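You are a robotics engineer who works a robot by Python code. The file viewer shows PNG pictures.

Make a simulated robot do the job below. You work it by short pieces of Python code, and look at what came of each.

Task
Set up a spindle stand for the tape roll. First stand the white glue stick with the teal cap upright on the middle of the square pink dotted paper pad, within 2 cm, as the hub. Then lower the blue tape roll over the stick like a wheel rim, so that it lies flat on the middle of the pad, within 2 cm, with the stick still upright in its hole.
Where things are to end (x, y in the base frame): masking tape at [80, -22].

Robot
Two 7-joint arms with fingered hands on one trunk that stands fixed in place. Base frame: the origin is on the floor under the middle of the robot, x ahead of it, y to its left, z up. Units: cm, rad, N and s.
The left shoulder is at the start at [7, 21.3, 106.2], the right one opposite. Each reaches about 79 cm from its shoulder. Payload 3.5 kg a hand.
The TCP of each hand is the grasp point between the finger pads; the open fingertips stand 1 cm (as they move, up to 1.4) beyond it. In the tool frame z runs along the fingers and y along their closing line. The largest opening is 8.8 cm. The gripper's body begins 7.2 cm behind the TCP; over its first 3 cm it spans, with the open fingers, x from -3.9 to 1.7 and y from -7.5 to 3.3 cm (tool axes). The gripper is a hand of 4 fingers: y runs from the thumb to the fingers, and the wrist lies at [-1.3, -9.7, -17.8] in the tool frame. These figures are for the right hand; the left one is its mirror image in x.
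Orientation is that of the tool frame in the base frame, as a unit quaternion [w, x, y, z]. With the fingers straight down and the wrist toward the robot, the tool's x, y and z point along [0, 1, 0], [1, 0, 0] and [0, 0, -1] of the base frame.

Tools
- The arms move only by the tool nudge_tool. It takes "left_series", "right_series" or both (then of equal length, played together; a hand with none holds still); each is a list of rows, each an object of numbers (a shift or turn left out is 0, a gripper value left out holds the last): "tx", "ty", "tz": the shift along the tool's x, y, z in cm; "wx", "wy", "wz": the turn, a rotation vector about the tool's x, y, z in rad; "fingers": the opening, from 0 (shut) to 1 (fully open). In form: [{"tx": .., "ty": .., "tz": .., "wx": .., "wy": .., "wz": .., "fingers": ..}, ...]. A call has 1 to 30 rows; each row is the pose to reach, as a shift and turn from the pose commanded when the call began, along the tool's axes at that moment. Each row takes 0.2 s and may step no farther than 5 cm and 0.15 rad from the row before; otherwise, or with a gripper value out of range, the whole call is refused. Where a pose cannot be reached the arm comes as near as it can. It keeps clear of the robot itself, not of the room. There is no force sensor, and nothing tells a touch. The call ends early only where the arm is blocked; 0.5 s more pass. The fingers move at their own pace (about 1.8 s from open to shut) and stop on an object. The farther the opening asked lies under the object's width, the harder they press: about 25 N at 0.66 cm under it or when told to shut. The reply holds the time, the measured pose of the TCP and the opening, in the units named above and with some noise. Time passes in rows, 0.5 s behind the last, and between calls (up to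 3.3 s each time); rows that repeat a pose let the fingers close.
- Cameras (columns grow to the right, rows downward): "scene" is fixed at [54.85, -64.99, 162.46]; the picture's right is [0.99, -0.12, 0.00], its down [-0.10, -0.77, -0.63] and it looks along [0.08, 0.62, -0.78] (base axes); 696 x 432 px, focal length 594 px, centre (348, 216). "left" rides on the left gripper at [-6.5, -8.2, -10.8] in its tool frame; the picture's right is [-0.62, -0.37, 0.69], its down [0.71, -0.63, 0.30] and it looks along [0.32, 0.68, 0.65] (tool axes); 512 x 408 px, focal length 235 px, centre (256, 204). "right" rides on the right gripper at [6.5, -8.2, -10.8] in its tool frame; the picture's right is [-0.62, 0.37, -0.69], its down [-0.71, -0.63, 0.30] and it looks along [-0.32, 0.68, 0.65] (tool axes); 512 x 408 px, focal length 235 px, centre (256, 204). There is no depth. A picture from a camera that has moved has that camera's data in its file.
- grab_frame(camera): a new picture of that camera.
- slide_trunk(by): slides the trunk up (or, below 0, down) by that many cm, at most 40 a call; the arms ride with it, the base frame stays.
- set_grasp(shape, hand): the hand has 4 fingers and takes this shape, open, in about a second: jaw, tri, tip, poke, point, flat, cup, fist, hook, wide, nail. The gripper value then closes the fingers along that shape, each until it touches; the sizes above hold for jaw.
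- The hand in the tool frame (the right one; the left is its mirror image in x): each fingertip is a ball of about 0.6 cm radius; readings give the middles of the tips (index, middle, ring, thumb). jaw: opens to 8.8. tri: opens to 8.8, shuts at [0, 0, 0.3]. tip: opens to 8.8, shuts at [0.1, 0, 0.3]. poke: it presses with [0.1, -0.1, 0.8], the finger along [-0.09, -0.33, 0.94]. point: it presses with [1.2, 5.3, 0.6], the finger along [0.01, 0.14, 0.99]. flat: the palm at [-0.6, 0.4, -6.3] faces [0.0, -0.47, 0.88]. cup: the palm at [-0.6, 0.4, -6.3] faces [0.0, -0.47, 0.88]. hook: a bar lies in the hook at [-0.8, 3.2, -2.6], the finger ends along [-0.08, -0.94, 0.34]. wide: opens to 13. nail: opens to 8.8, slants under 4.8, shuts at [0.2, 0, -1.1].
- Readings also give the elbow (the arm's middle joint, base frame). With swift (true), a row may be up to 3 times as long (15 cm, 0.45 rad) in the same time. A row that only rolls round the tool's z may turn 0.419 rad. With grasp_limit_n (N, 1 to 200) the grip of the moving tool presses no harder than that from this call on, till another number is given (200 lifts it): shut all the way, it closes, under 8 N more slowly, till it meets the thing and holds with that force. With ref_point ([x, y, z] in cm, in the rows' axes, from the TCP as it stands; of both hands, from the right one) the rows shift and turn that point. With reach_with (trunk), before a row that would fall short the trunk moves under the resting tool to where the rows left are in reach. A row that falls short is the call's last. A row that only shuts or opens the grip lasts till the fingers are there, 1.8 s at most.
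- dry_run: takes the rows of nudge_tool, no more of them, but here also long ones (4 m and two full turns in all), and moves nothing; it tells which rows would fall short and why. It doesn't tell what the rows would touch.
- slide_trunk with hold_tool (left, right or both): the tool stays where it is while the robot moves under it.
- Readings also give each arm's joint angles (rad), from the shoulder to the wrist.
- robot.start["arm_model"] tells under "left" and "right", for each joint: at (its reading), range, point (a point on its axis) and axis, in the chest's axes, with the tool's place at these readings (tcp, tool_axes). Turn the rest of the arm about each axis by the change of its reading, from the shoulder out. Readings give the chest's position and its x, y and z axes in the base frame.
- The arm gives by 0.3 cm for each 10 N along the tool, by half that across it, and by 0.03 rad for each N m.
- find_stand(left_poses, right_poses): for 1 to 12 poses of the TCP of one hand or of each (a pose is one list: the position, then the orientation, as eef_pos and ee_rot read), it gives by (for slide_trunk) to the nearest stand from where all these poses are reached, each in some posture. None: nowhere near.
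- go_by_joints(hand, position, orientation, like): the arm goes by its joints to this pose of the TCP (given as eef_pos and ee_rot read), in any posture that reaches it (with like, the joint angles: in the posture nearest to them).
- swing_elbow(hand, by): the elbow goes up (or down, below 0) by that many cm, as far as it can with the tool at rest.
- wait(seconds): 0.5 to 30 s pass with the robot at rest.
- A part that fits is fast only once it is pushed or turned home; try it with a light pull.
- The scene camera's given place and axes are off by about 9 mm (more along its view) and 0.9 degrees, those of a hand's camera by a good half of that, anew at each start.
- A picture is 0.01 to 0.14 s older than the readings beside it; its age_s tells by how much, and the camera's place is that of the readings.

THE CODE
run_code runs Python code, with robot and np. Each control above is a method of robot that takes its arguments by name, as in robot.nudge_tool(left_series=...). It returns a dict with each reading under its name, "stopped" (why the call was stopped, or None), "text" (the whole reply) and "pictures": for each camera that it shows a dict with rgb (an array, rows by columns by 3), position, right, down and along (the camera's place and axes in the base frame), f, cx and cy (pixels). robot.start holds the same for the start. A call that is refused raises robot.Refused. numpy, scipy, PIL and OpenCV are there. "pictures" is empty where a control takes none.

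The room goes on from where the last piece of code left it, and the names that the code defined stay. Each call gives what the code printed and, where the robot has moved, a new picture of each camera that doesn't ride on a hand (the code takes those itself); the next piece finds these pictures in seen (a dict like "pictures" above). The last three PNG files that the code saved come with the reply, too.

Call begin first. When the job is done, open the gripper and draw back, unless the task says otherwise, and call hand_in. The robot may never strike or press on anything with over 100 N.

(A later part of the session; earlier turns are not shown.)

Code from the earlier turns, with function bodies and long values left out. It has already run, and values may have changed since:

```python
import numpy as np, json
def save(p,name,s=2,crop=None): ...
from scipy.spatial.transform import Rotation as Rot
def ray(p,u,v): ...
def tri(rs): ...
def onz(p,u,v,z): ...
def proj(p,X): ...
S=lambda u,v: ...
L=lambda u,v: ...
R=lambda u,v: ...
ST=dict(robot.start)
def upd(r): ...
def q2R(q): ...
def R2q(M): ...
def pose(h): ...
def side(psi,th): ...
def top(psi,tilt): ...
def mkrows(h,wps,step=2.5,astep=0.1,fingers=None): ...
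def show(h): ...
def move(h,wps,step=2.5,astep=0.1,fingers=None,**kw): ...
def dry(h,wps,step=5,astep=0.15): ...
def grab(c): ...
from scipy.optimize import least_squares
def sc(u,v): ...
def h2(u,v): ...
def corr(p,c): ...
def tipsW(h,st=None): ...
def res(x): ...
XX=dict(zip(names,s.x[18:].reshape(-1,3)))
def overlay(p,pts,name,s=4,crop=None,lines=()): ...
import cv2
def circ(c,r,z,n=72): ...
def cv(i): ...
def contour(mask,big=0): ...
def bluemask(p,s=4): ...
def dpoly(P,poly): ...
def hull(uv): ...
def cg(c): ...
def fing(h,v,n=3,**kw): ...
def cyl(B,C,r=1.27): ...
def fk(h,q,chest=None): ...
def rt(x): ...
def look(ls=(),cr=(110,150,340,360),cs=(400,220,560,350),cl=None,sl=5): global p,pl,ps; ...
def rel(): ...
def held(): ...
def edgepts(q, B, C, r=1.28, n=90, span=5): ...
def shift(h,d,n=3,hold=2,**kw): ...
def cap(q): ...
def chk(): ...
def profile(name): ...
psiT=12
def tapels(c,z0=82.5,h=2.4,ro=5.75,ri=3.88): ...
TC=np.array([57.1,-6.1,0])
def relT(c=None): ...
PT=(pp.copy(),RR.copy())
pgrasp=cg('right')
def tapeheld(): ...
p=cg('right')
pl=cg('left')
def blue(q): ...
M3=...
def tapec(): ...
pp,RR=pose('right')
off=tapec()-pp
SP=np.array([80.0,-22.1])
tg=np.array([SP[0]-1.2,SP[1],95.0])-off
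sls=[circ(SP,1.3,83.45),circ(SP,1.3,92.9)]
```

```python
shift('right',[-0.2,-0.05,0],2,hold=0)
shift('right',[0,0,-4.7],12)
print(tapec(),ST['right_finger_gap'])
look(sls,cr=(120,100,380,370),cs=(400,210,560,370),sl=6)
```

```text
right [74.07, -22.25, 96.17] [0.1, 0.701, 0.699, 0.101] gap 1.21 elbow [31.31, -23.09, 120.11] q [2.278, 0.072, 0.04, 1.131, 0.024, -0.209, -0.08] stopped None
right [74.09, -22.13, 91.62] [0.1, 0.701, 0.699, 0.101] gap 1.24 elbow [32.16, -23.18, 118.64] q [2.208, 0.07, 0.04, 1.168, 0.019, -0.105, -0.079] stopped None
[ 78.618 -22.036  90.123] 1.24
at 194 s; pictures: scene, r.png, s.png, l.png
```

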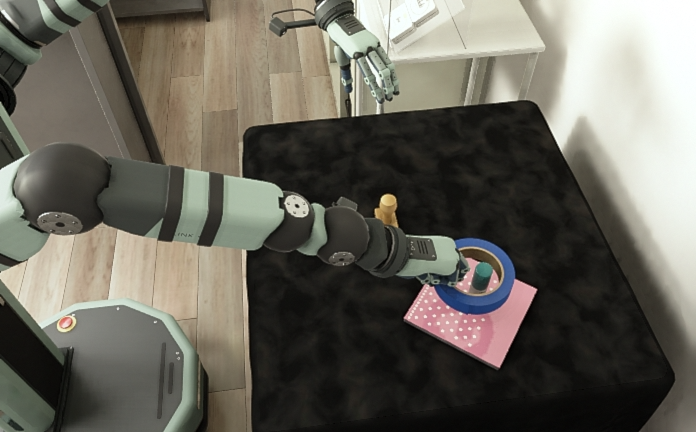

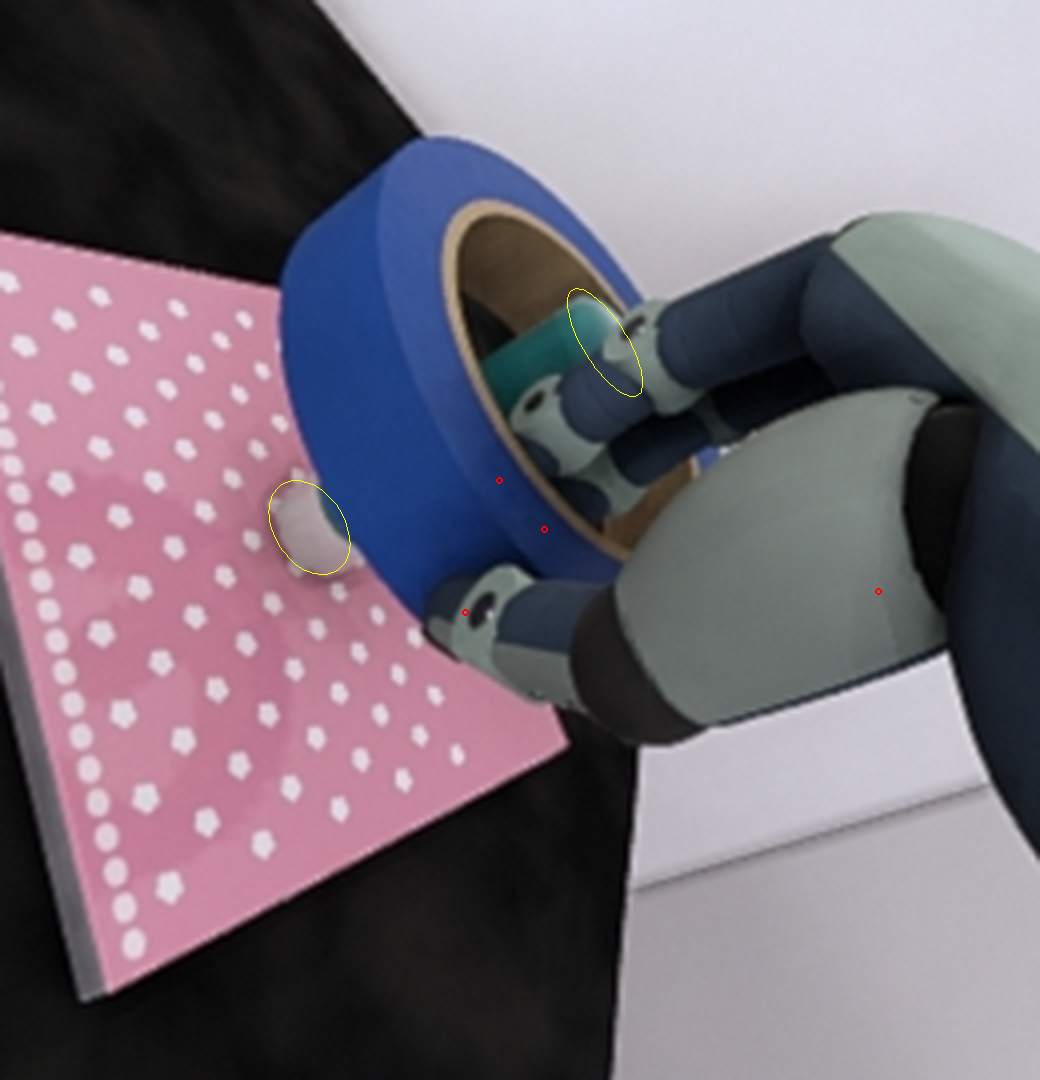

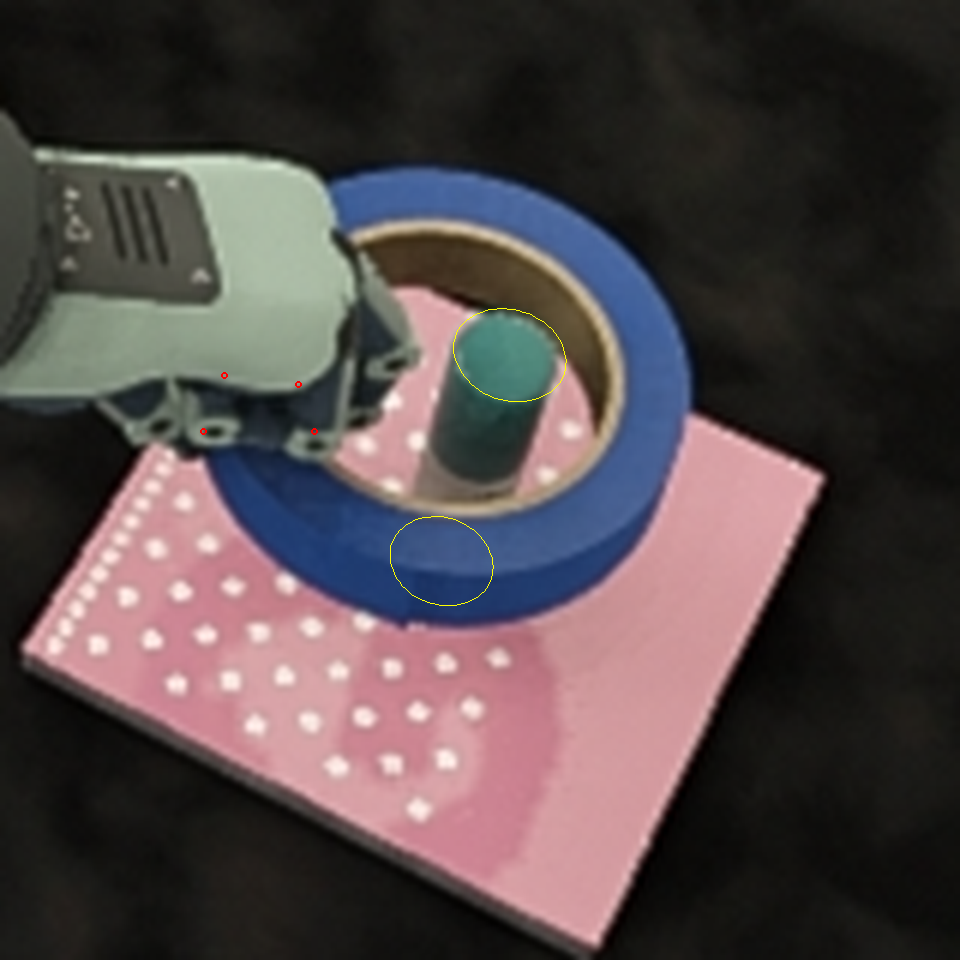

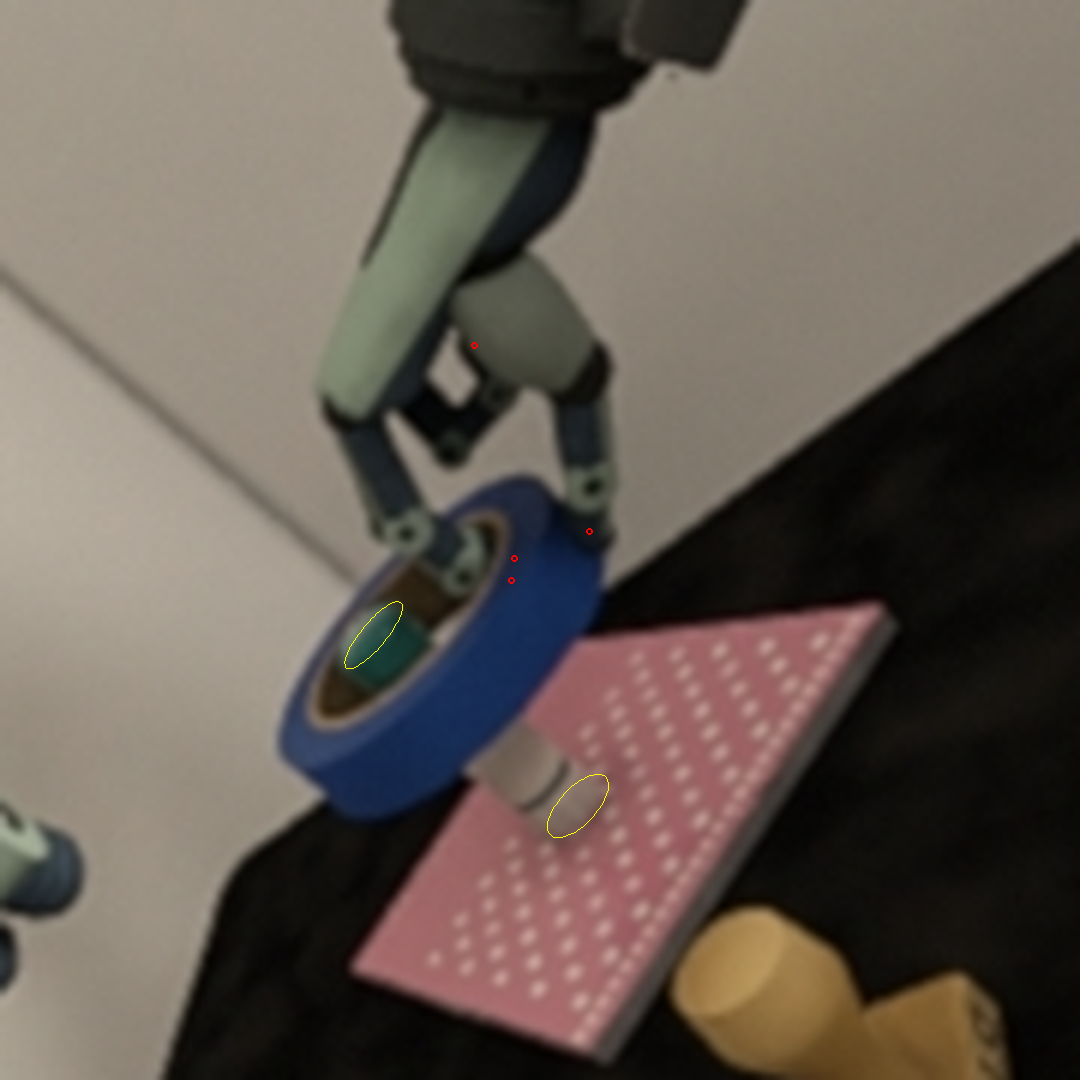

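```python
shift('right',[0,0,-3.0],8,hold=0)
pp,RR=pose('right');shift('right',[74.1-pp[0],-22.17-pp[1],85.55-pp[2]],9)
print(tapec(),ST['right_finger_gap'],blue(grab('right')))
look(sls,cr=(120,100,380,370),cs=(400,210,560,370),sl=6)
```

```text
right [74.14, -22.07, 88.65] [0.1, 0.701, 0.699, 0.101] gap 1.24 elbow [33.24, -23.17, 117.04] q [2.152, 0.072, 0.04, 1.169, 0.014, -0.047, -0.08] stopped None
right [74.0, -22.28, 85.6] [0.1, 0.702, 0.698, 0.1] gap 1.24 elbow [34.05, -23.48, 115.63] q [2.091, 0.077, 0.04, 1.161, 0.007, 0.002, -0.082] stopped None
[ 78.526 -22.202  84.096] 1.24 (np.float64(223.62), np.float64(193.17), 4988, np.int64(133), np.int64(191))
at 199 s; pictures: scene, r.png, s.png, l.png
```

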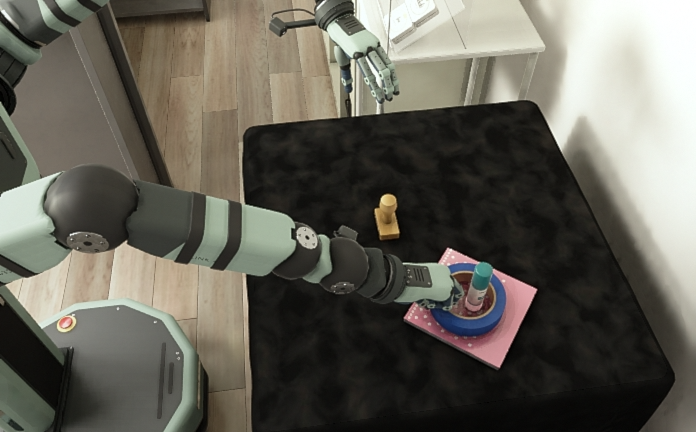

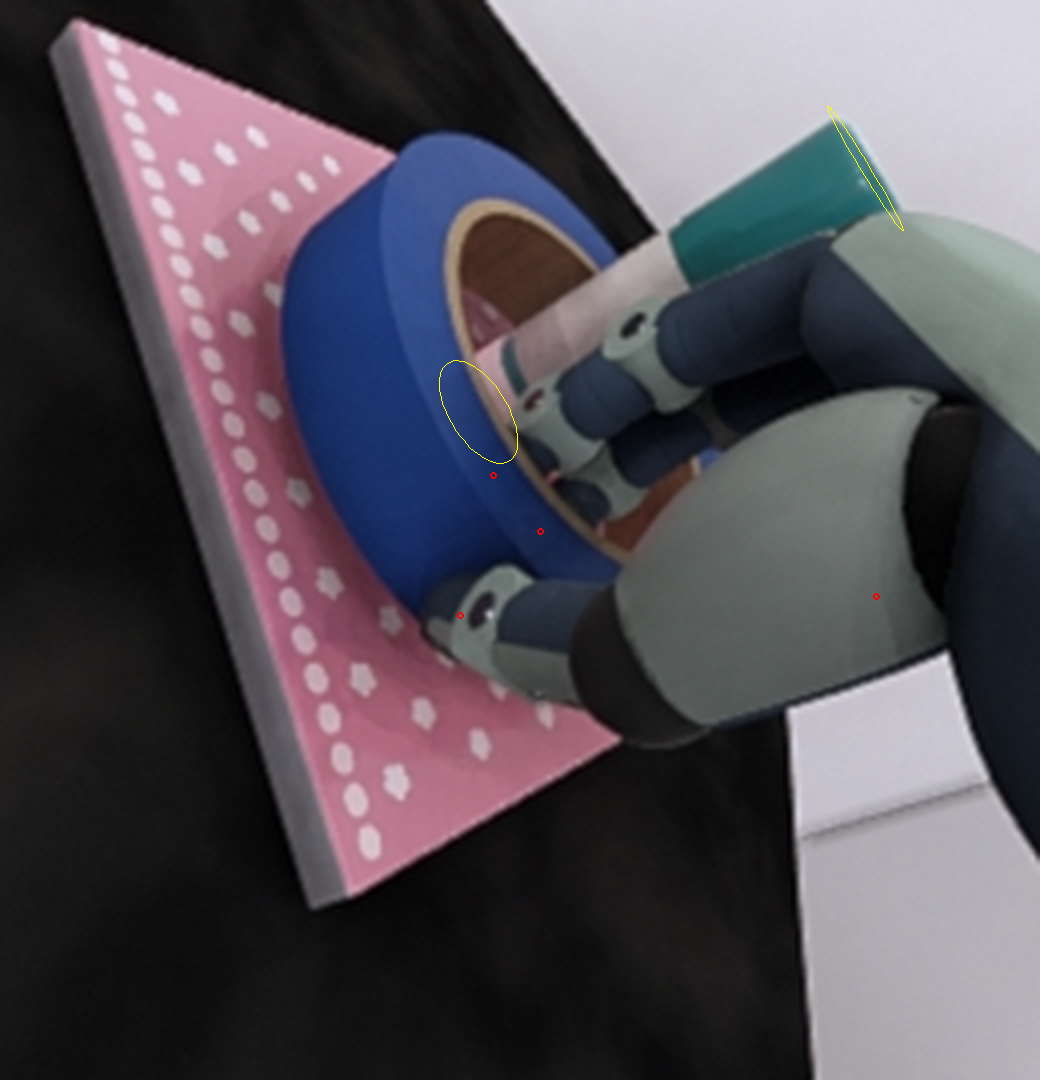

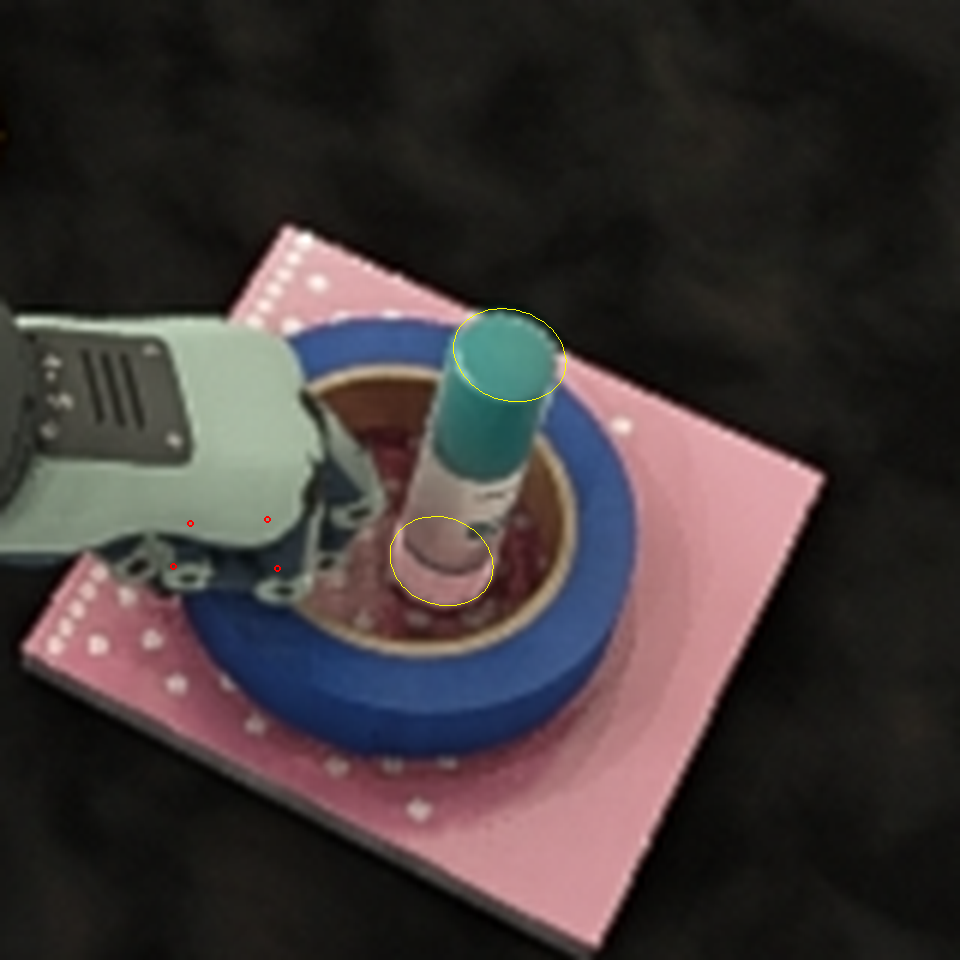

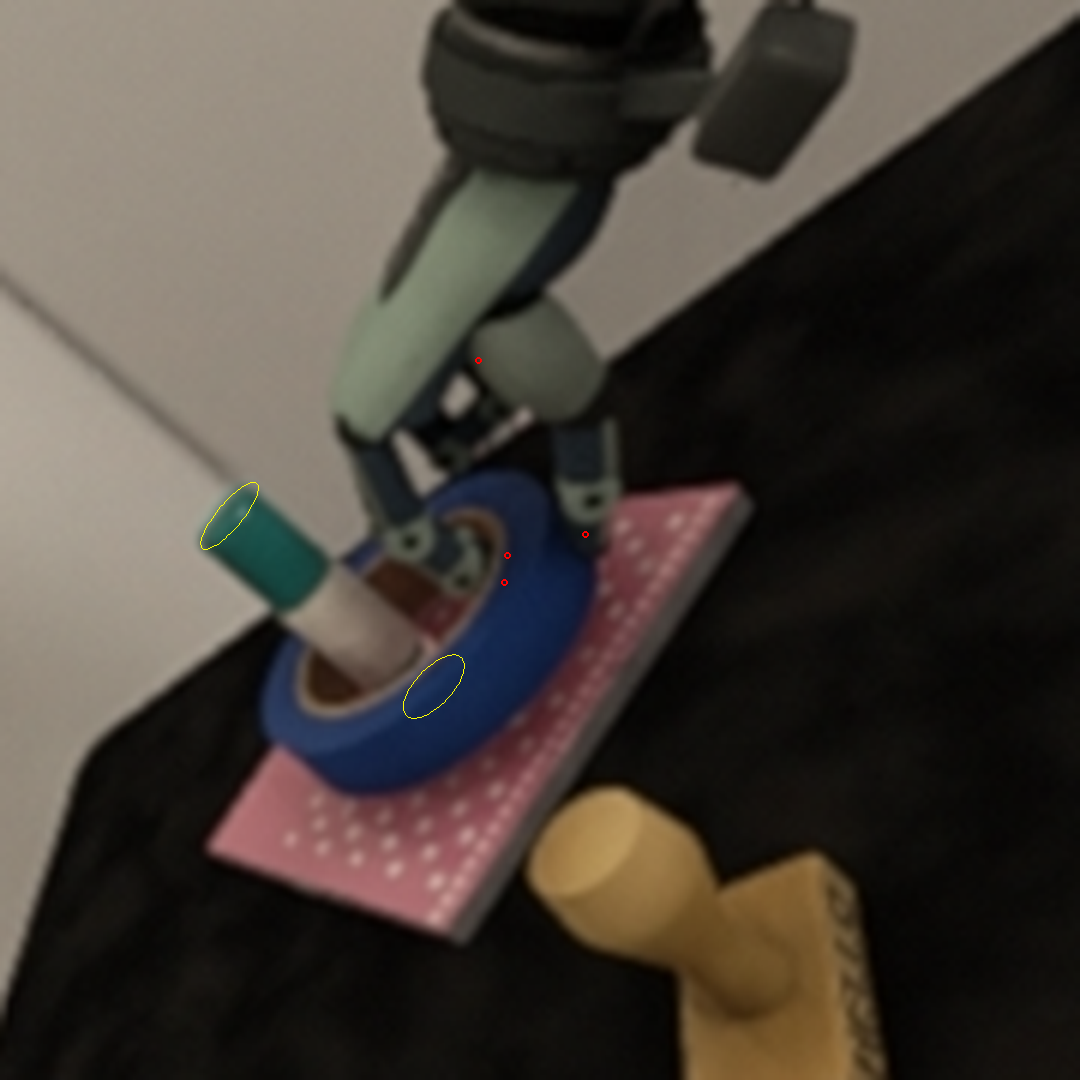

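```python
shift('right',[0.12,0.15,-0.68],6)
print(tapec(),ST['right_finger_gap'],blue(grab('right')))
upd(robot.nudge_tool(right_series=[{'fingers':v} for v in (0.16,0.2,0.24,0.28,0.28,0.28)]));show('right');print(tipsW('right'))
look(sls,cr=(120,100,380,370),cs=(400,210,560,370),sl=6)
```

```text
right [74.26, -22.18, 84.91] [0.1, 0.701, 0.699, 0.1] gap 1.24 elbow [34.28, -23.3, 114.9] q [2.065, 0.073, 0.042, 1.134, 0.007, 0.0, -0.08] stopped None
[ 78.786 -22.089  83.406] 1.24 (np.float64(223.77), np.float64(193.57), 4921, np.int64(133), np.int64(191))
right [74.4, -22.18, 84.83] [0.1, 0.7, 0.699, 0.101] gap 2.57 elbow [34.43, -23.37, 114.76] q [2.063, 0.073, 0.042, 1.134, 0.007, 0.003, -0.08] stopped None
[[ 76.17  -21.492  85.017]
 [ 76.198 -22.833  85.055]
 [ 72.536 -24.275  89.147]
 [ 72.616 -22.207  84.056]]
at 202 s; pictures: scene, r.png, s.png, l.png
```

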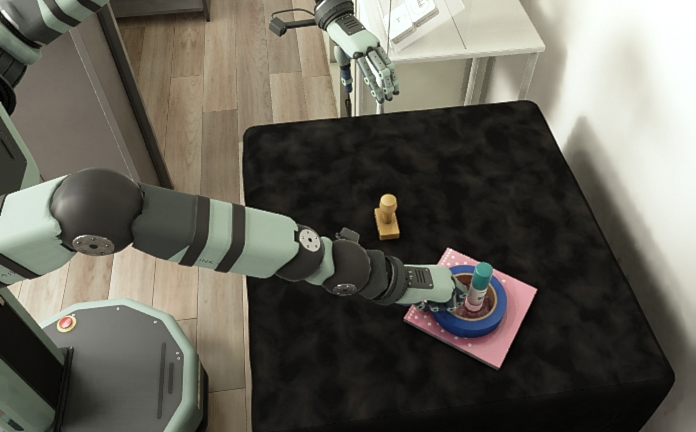

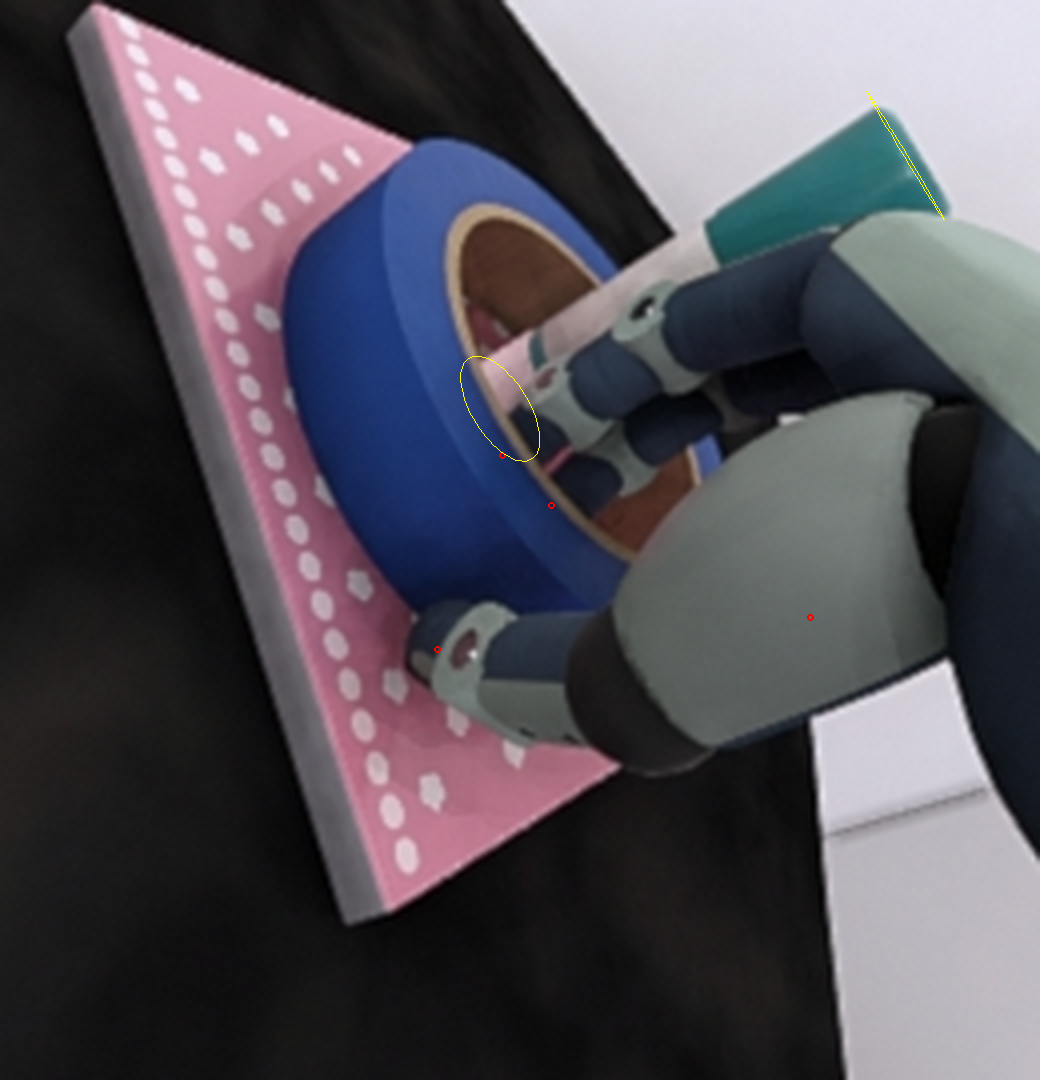

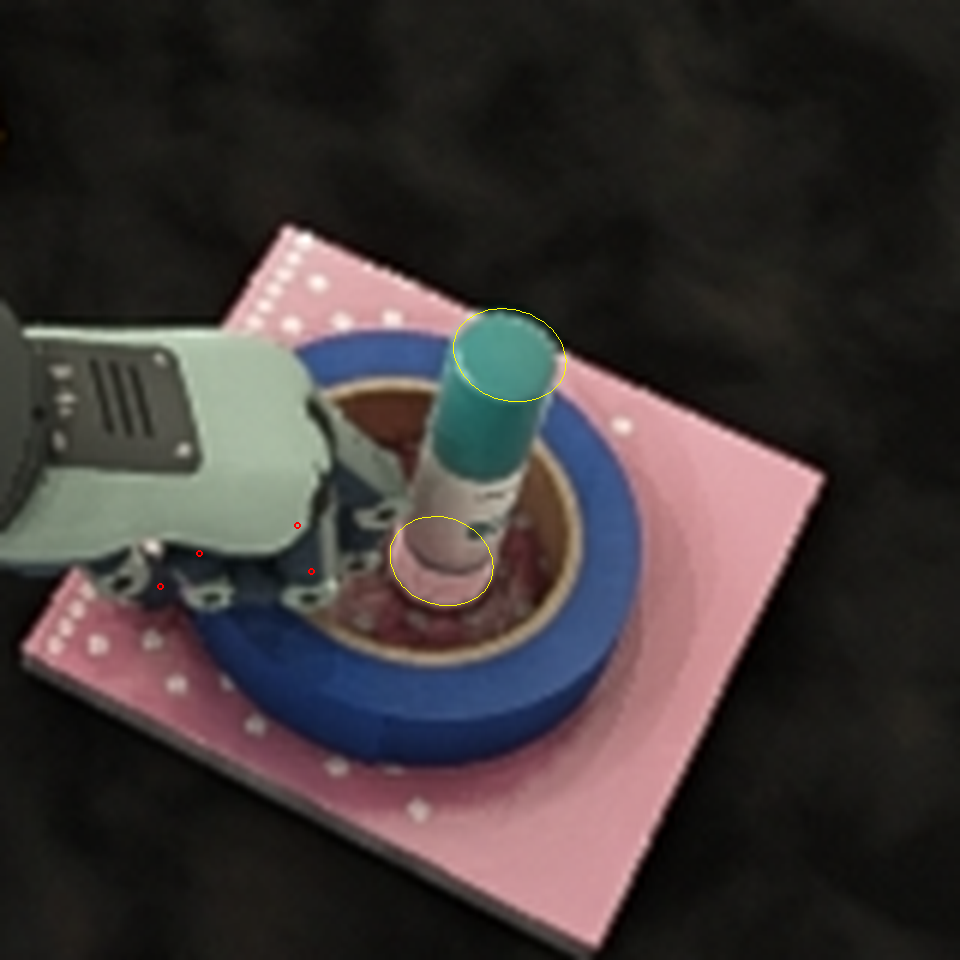

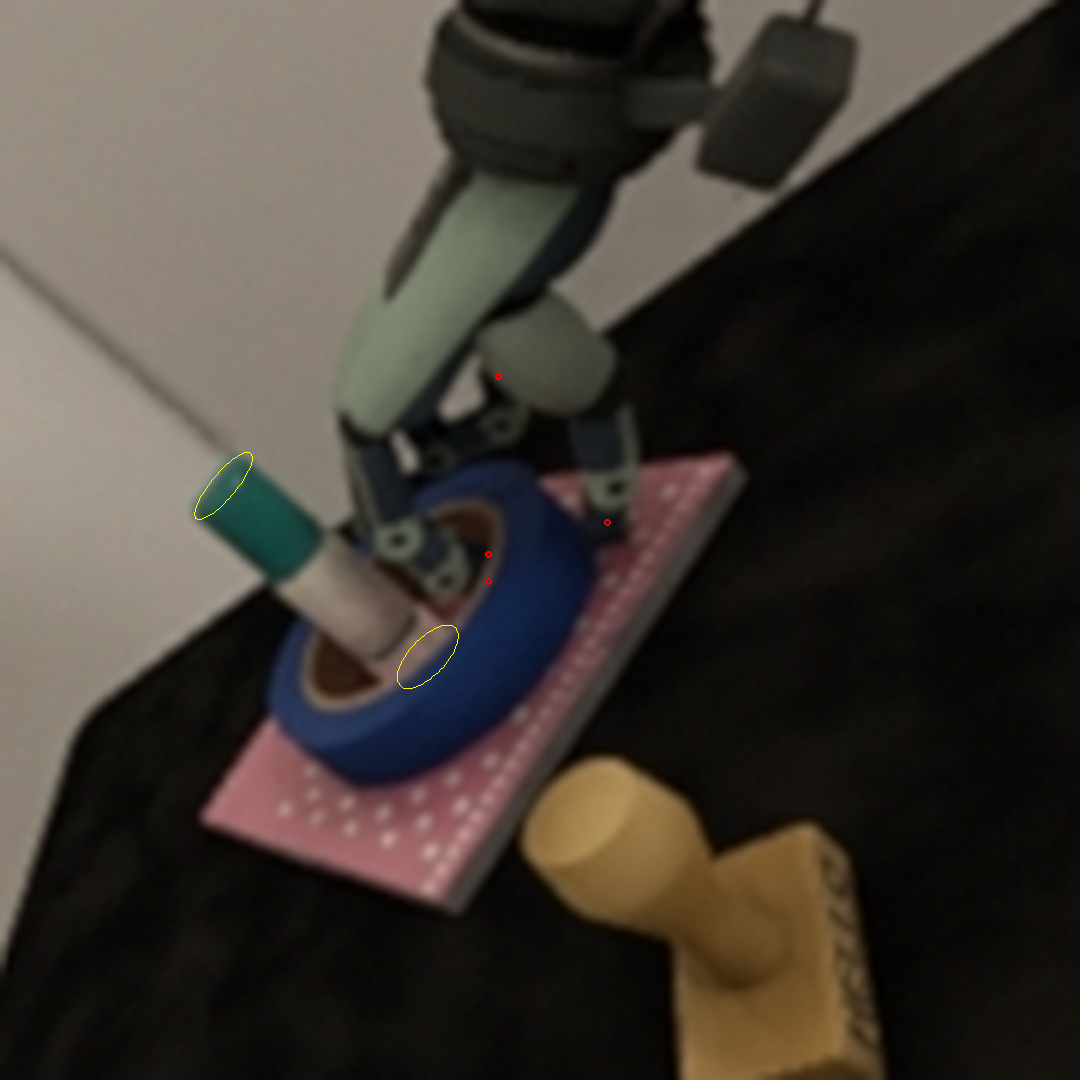

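```python
shift('right',[-0.25,0,3.0],8,hold=0)
shift('right',[-6,0,3.0],7)
p=cg('right');ps=cg('scene');pl=cg('left')
def tapefit(c0,qs):
    data=[]
    for q in qs:
        b=bluemask(q);m=b>22
        n,lab,st,_=cv2.connectedComponentsWithStats(m.astype(np.uint8))
        uv=(proj(q,circ(c0,4.9,85.9))*4).astype(int);lb=lab[uv[:,1],uv[:,0]];m=lab==np.bincount(lb[lb>0]).argmax()
        cs,_=cv2.findContours(m.astype(np.uint8),cv2.RETR_LIST,cv2.CHAIN_APPROX_NONE)
        data.append((q,((np.concatenate([c[:,0,:] for c in cs if len(c)>100])+.5)/4)[::8]))
    def f(x):
        r=[]
        for q,P in data:
            o=hull(proj(q,np.r_[circ(x,x[2],85.9),circ(x,x[2],83.45)]));inn=proj(q,circ(x,x[3],85.9));r+=list(np.minimum(dpoly(P,o),dpoly(P,inn)))
        return np.array(r)
    t=least_squares(f,[*c0[:2],5.65,4.1],loss='cauchy',f_scale=0.5);return t.x,np.median(t.fun)
x,e=tapefit([78.9,-22.1],[ps]);print(x,e);print(tapefit([78.9,-22.1],[pl]))
ls=tapels(x,z0=83.45,h=2.45,ro=5.65,ri=3.85)+sls+[np.array([XX[k] for k in 'ABCDA'])]
overlay(p,[],'r.png',4,(120,100,380,370),ls);overlay(ps,[],'s.png',6,(390,230,550,380),ls);c=proj(pl,[80,-22,87]).astype(int);overlay(pl,[],'l.png',6,(c[0]-70,c[1]-70,c[0]+90,c[1]+90),ls)
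```

```text
right [73.95, -22.13, 87.84] [0.1, 0.701, 0.699, 0.101] gap 2.57 elbow [33.08, -23.55, 116.83] q [2.14, 0.072, 0.04, 1.175, 0.012, -0.033, -0.08] stopped None
right [67.95, -22.27, 90.73] [0.1, 0.701, 0.699, 0.101] gap 2.57 elbow [29.2, -23.87, 122.58] q [2.384, 0.089, 0.026, 1.545, 0.016, 0.094, -0.087] stopped None
[ 78.865 -22.113   5.5     4.219] 0.1474465260088995
(array([ 79.158, -22.244,   5.493,   4.617]), np.float64(0.4122443517415867))
at 206 s; pictures: scene, r.png, s.png, l.png
```

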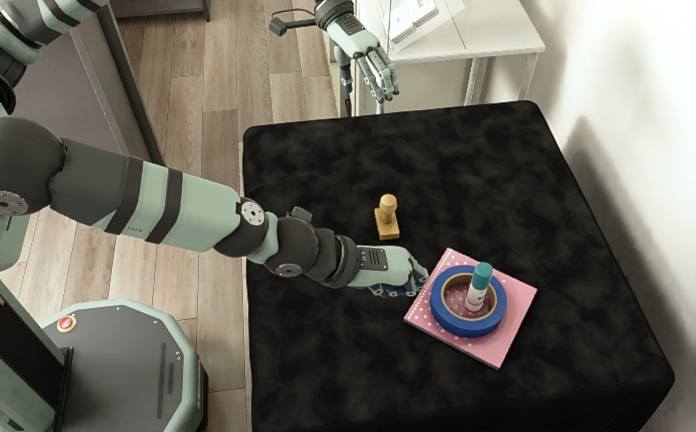

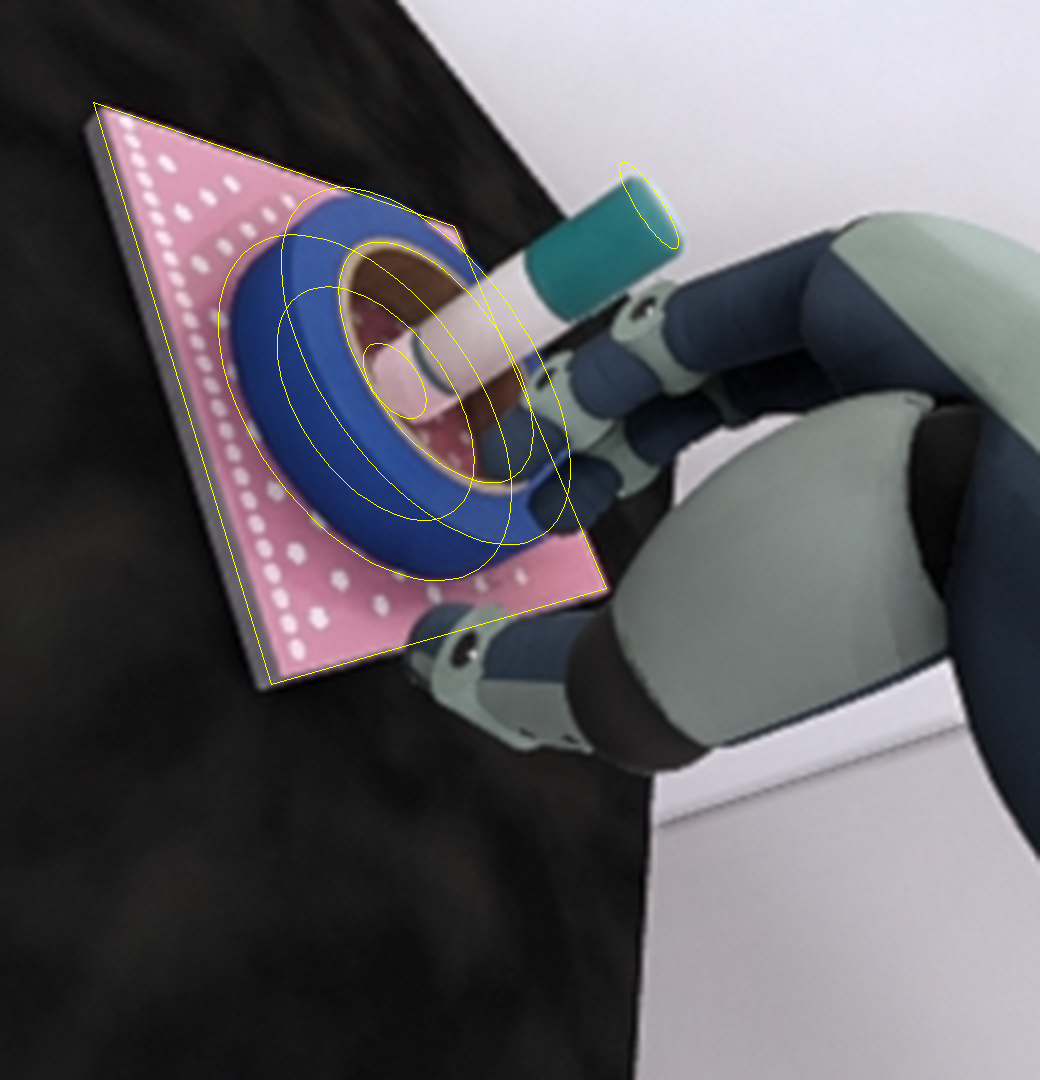

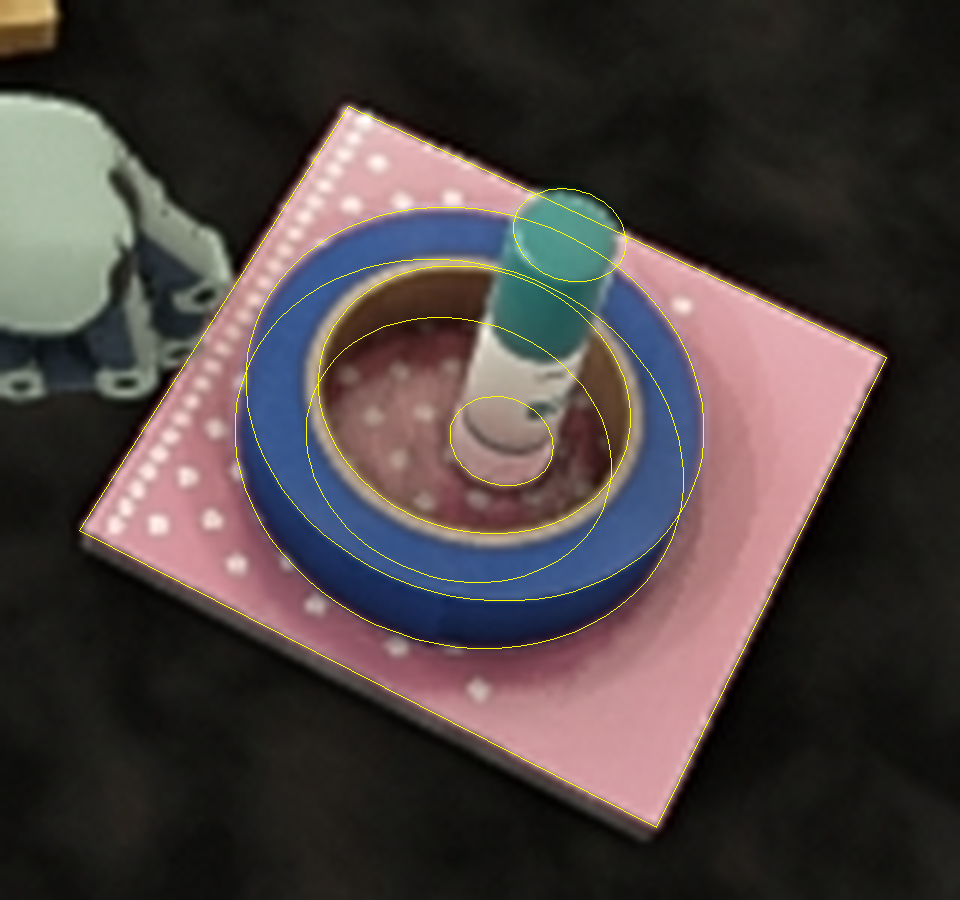

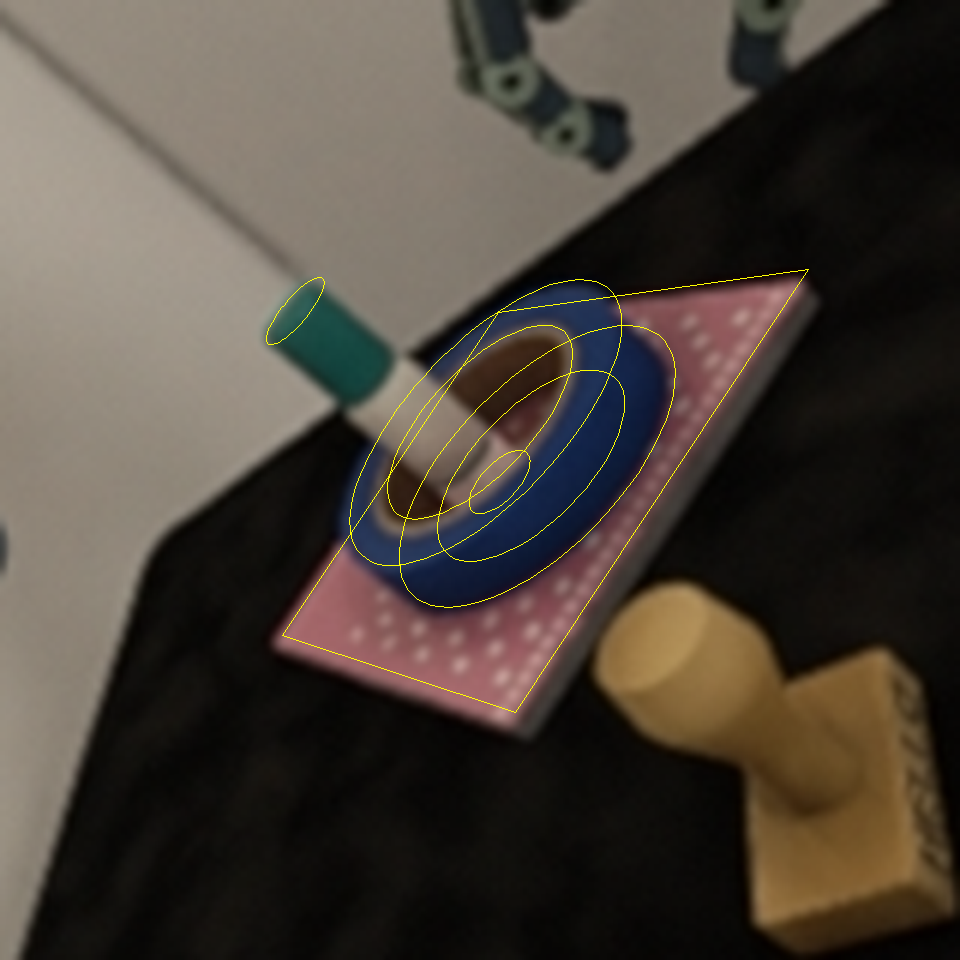

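```python
MP=top(0,35)
move('right',[([68.5,-22.1,89],MP)],fingers=0.03,step=1);fing('right',0.03,2)
move('right',[([70.9,-22.05,86.0],MP)],step=0.7)
pp,RR=pose('right');shift('right',np.array([71.3,-22.05,85.1])-pp,4);print(tipsW('right'))
ls=sls+[np.array([XX[k] for k in 'ABCDA'])]
look(ls,cr=(120,100,380,370),cs=(370,230,550,380),sl=6)
```

```text
right [68.2, -22.03, 89.11] [0.211, 0.675, 0.674, 0.213] gap 0.53 elbow [30.78, -24.26, 120.84] q [2.306, 0.103, 0.019, 1.707, -0.044, 0.658, -0.122] stopped None
right [68.22, -22.0, 89.12] [0.211, 0.675, 0.674, 0.213] gap 0.28 elbow [30.78, -24.26, 120.84] q [2.304, 0.103, 0.019, 1.705, -0.044, 0.656, -0.12] stopped None
[[0.76, 0.73, 0.34], [-0.67, 0.7, 0.24], [-2.08, -0.57, -4.58], [-0.05, -0.8, 0.29]]
right [71.18, -22.03, 85.96] [0.21, 0.675, 0.674, 0.214] gap 0.33 elbow [32.89, -24.29, 117.54] q [2.161, 0.098, 0.026, 1.536, -0.049, 0.63, -0.117] stopped None
right [71.32, -21.84, 85.2] [0.211, 0.675, 0.674, 0.213] gap 0.33 elbow [33.12, -24.21, 116.71] q [2.138, 0.098, 0.026, 1.52, -0.052, 0.639, -0.119] stopped None
[[ 72.114 -21.081  85.341]
 [ 72.031 -22.511  85.402]
 [ 68.231 -23.929  88.624]
 [ 70.83  -21.888  84.504]]
at 211 s; pictures: scene, r.png, s.png, l.png
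```

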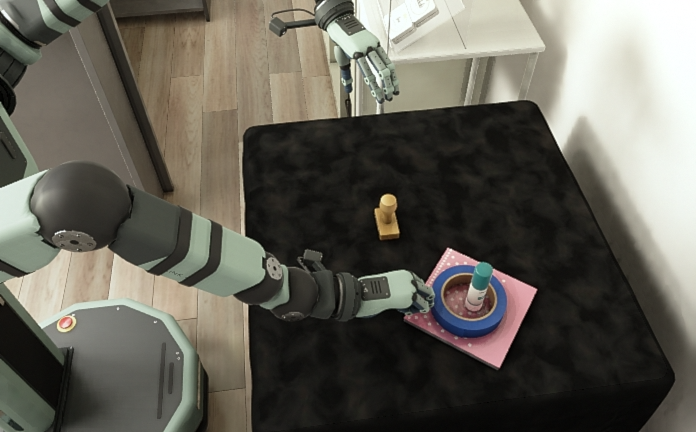

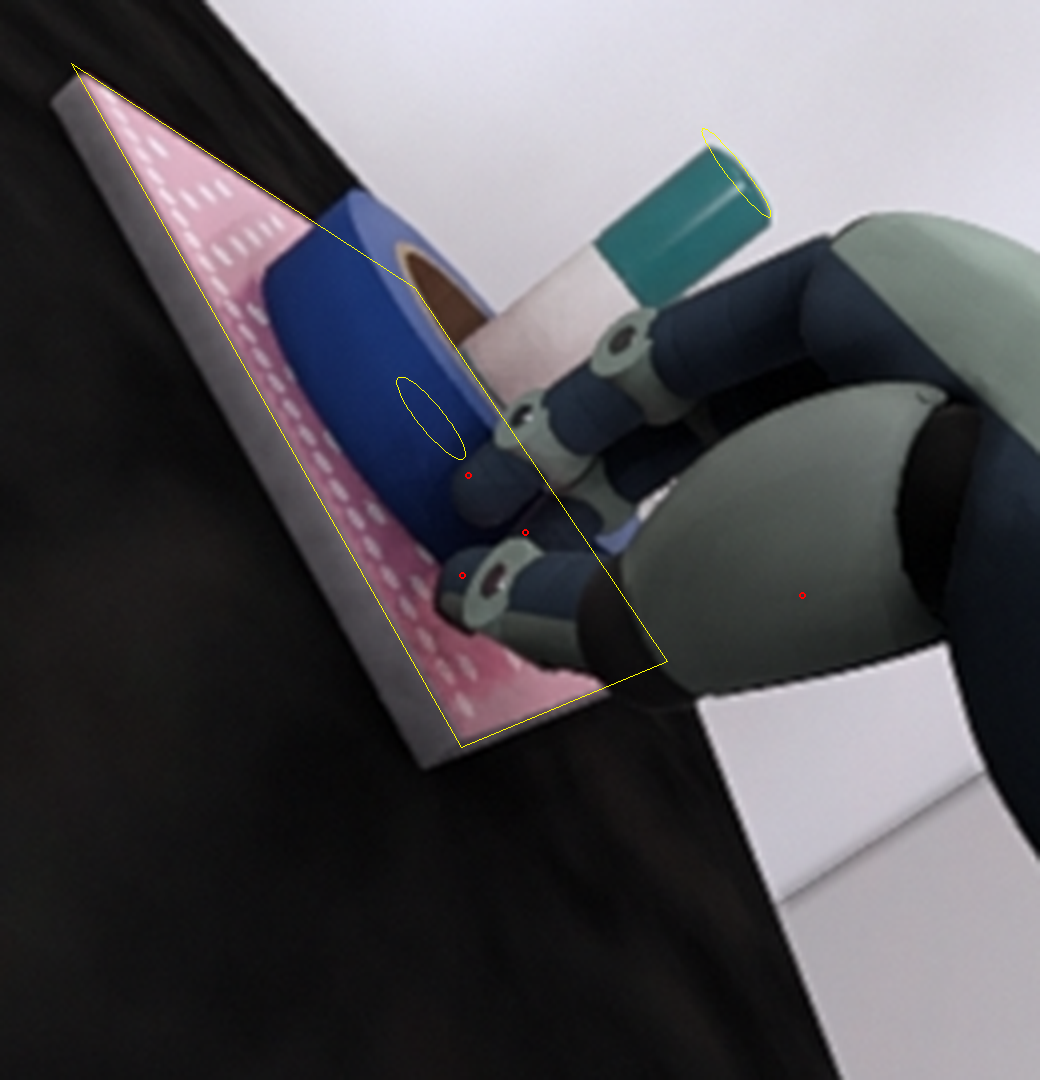

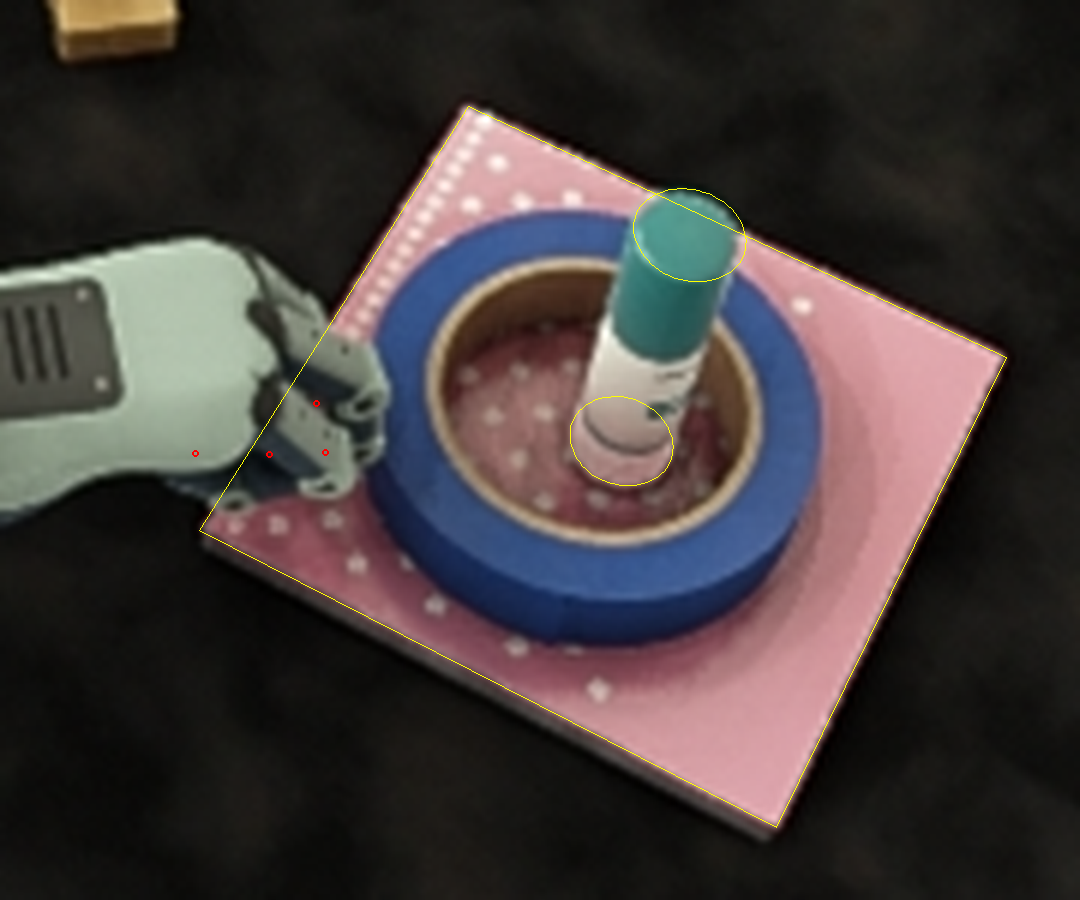

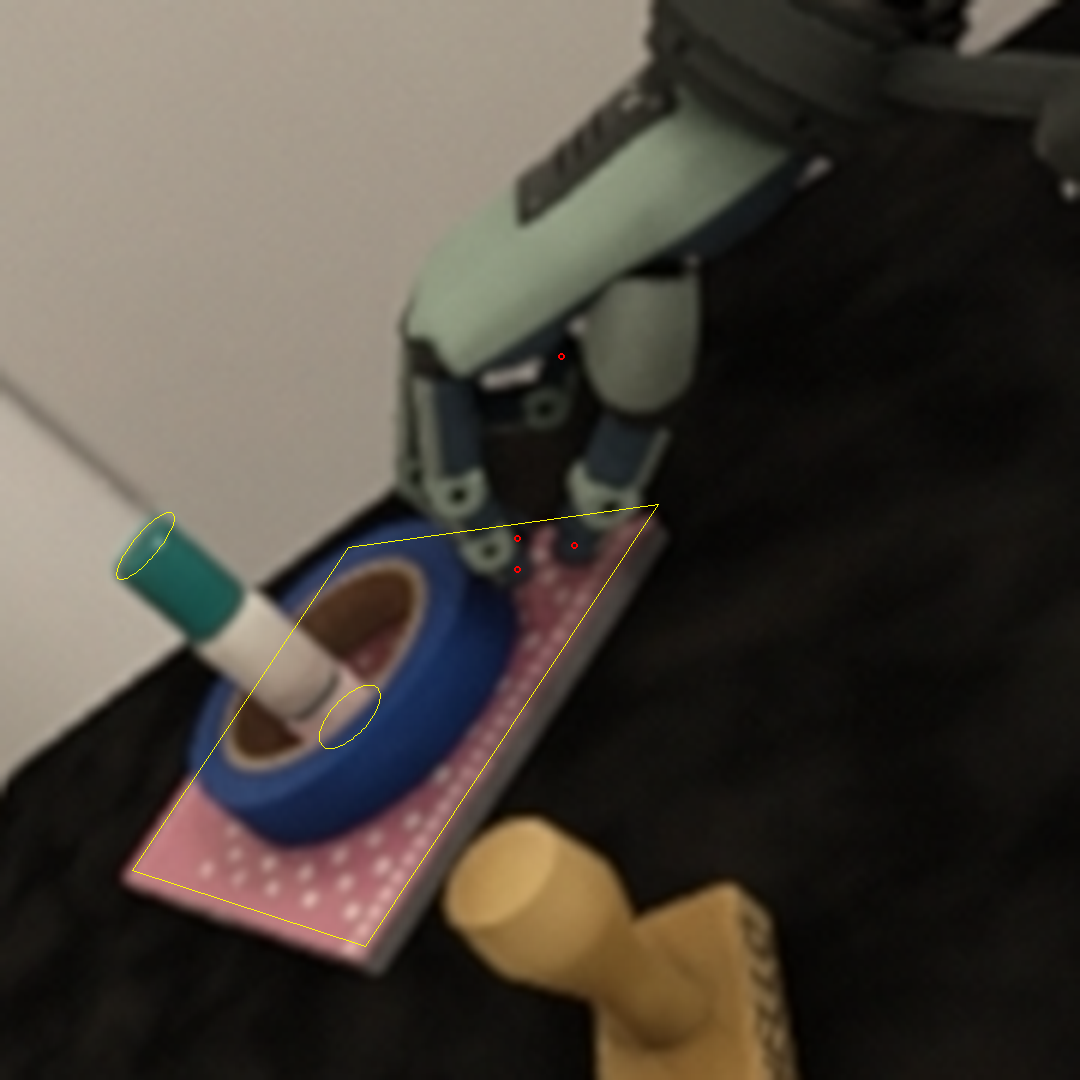

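```python
shift('right',[0,-0.25,-0.15],2,hold=0)
shift('right',[0.8,0,0],6,hold=1)
for i in range(3):
    ps=cg('scene');x,e=tapefit([79.3,-22.1],[ps]);print(x,e)
    d=79.85-x[0]
    if d<0.15: break
    shift('right',[min(d,0.5),0,0],4,hold=1)
shift('right',[-2.5,0,1.0],4,hold=0)
ps=cg('scene');x,e=tapefit([79.6,-22.1],[ps]);print(x,e)
overlay(ps,[],'s.png',6,(390,230,550,380),sls+[np.array([XX[k] for k in 'ABCDA'])]+tapels(x,z0=83.45,h=2.45,ro=5.6,ri=3.85)[:1])
```

```text
right [71.27, -22.4, 85.05] [0.211, 0.675, 0.674, 0.213] gap 0.33 elbow [33.16, -24.03, 116.46] q [2.135, 0.099, 0.021, 1.52, -0.061, 0.641, -0.122] stopped None
right [72.02, -22.4, 85.06] [0.211, 0.675, 0.674, 0.213] gap 0.29 elbow [33.61, -24.17, 116.16] q [2.115, 0.099, 0.023, 1.477, -0.058, 0.616, -0.119] stopped None
[ 79.131 -22.063   5.488   4.219] 0.2358508364971012
right [72.6, -22.3, 84.94] [0.211, 0.675, 0.674, 0.213] gap 0.36 elbow [33.79, -23.85, 115.78] q [2.101, 0.096, 0.026, 1.445, -0.052, 0.599, -0.115] stopped None
[ 79.644 -21.926   5.487   4.225] 0.22854201158526072
right [72.58, -22.35, 85.07] [0.21, 0.675, 0.674, 0.214] gap 0.28 elbow [33.63, -24.29, 115.68] q [2.1, 0.096, 0.026, 1.44, -0.054, 0.595, -0.117] stopped None
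[ 79.792 -21.891   5.488   4.222] 0.22977515258803818
right [70.22, -22.27, 86.07] [0.211, 0.675, 0.674, 0.213] gap 0.36 elbow [33.07, -23.88, 117.71] q [2.182, 0.101, 0.017, 1.583, -0.059, 0.656, -0.124] stopped None
[ 79.795 -21.892   5.492   4.214] 0.19739343418728778
at 217 s; pictures: scene, s.png
```

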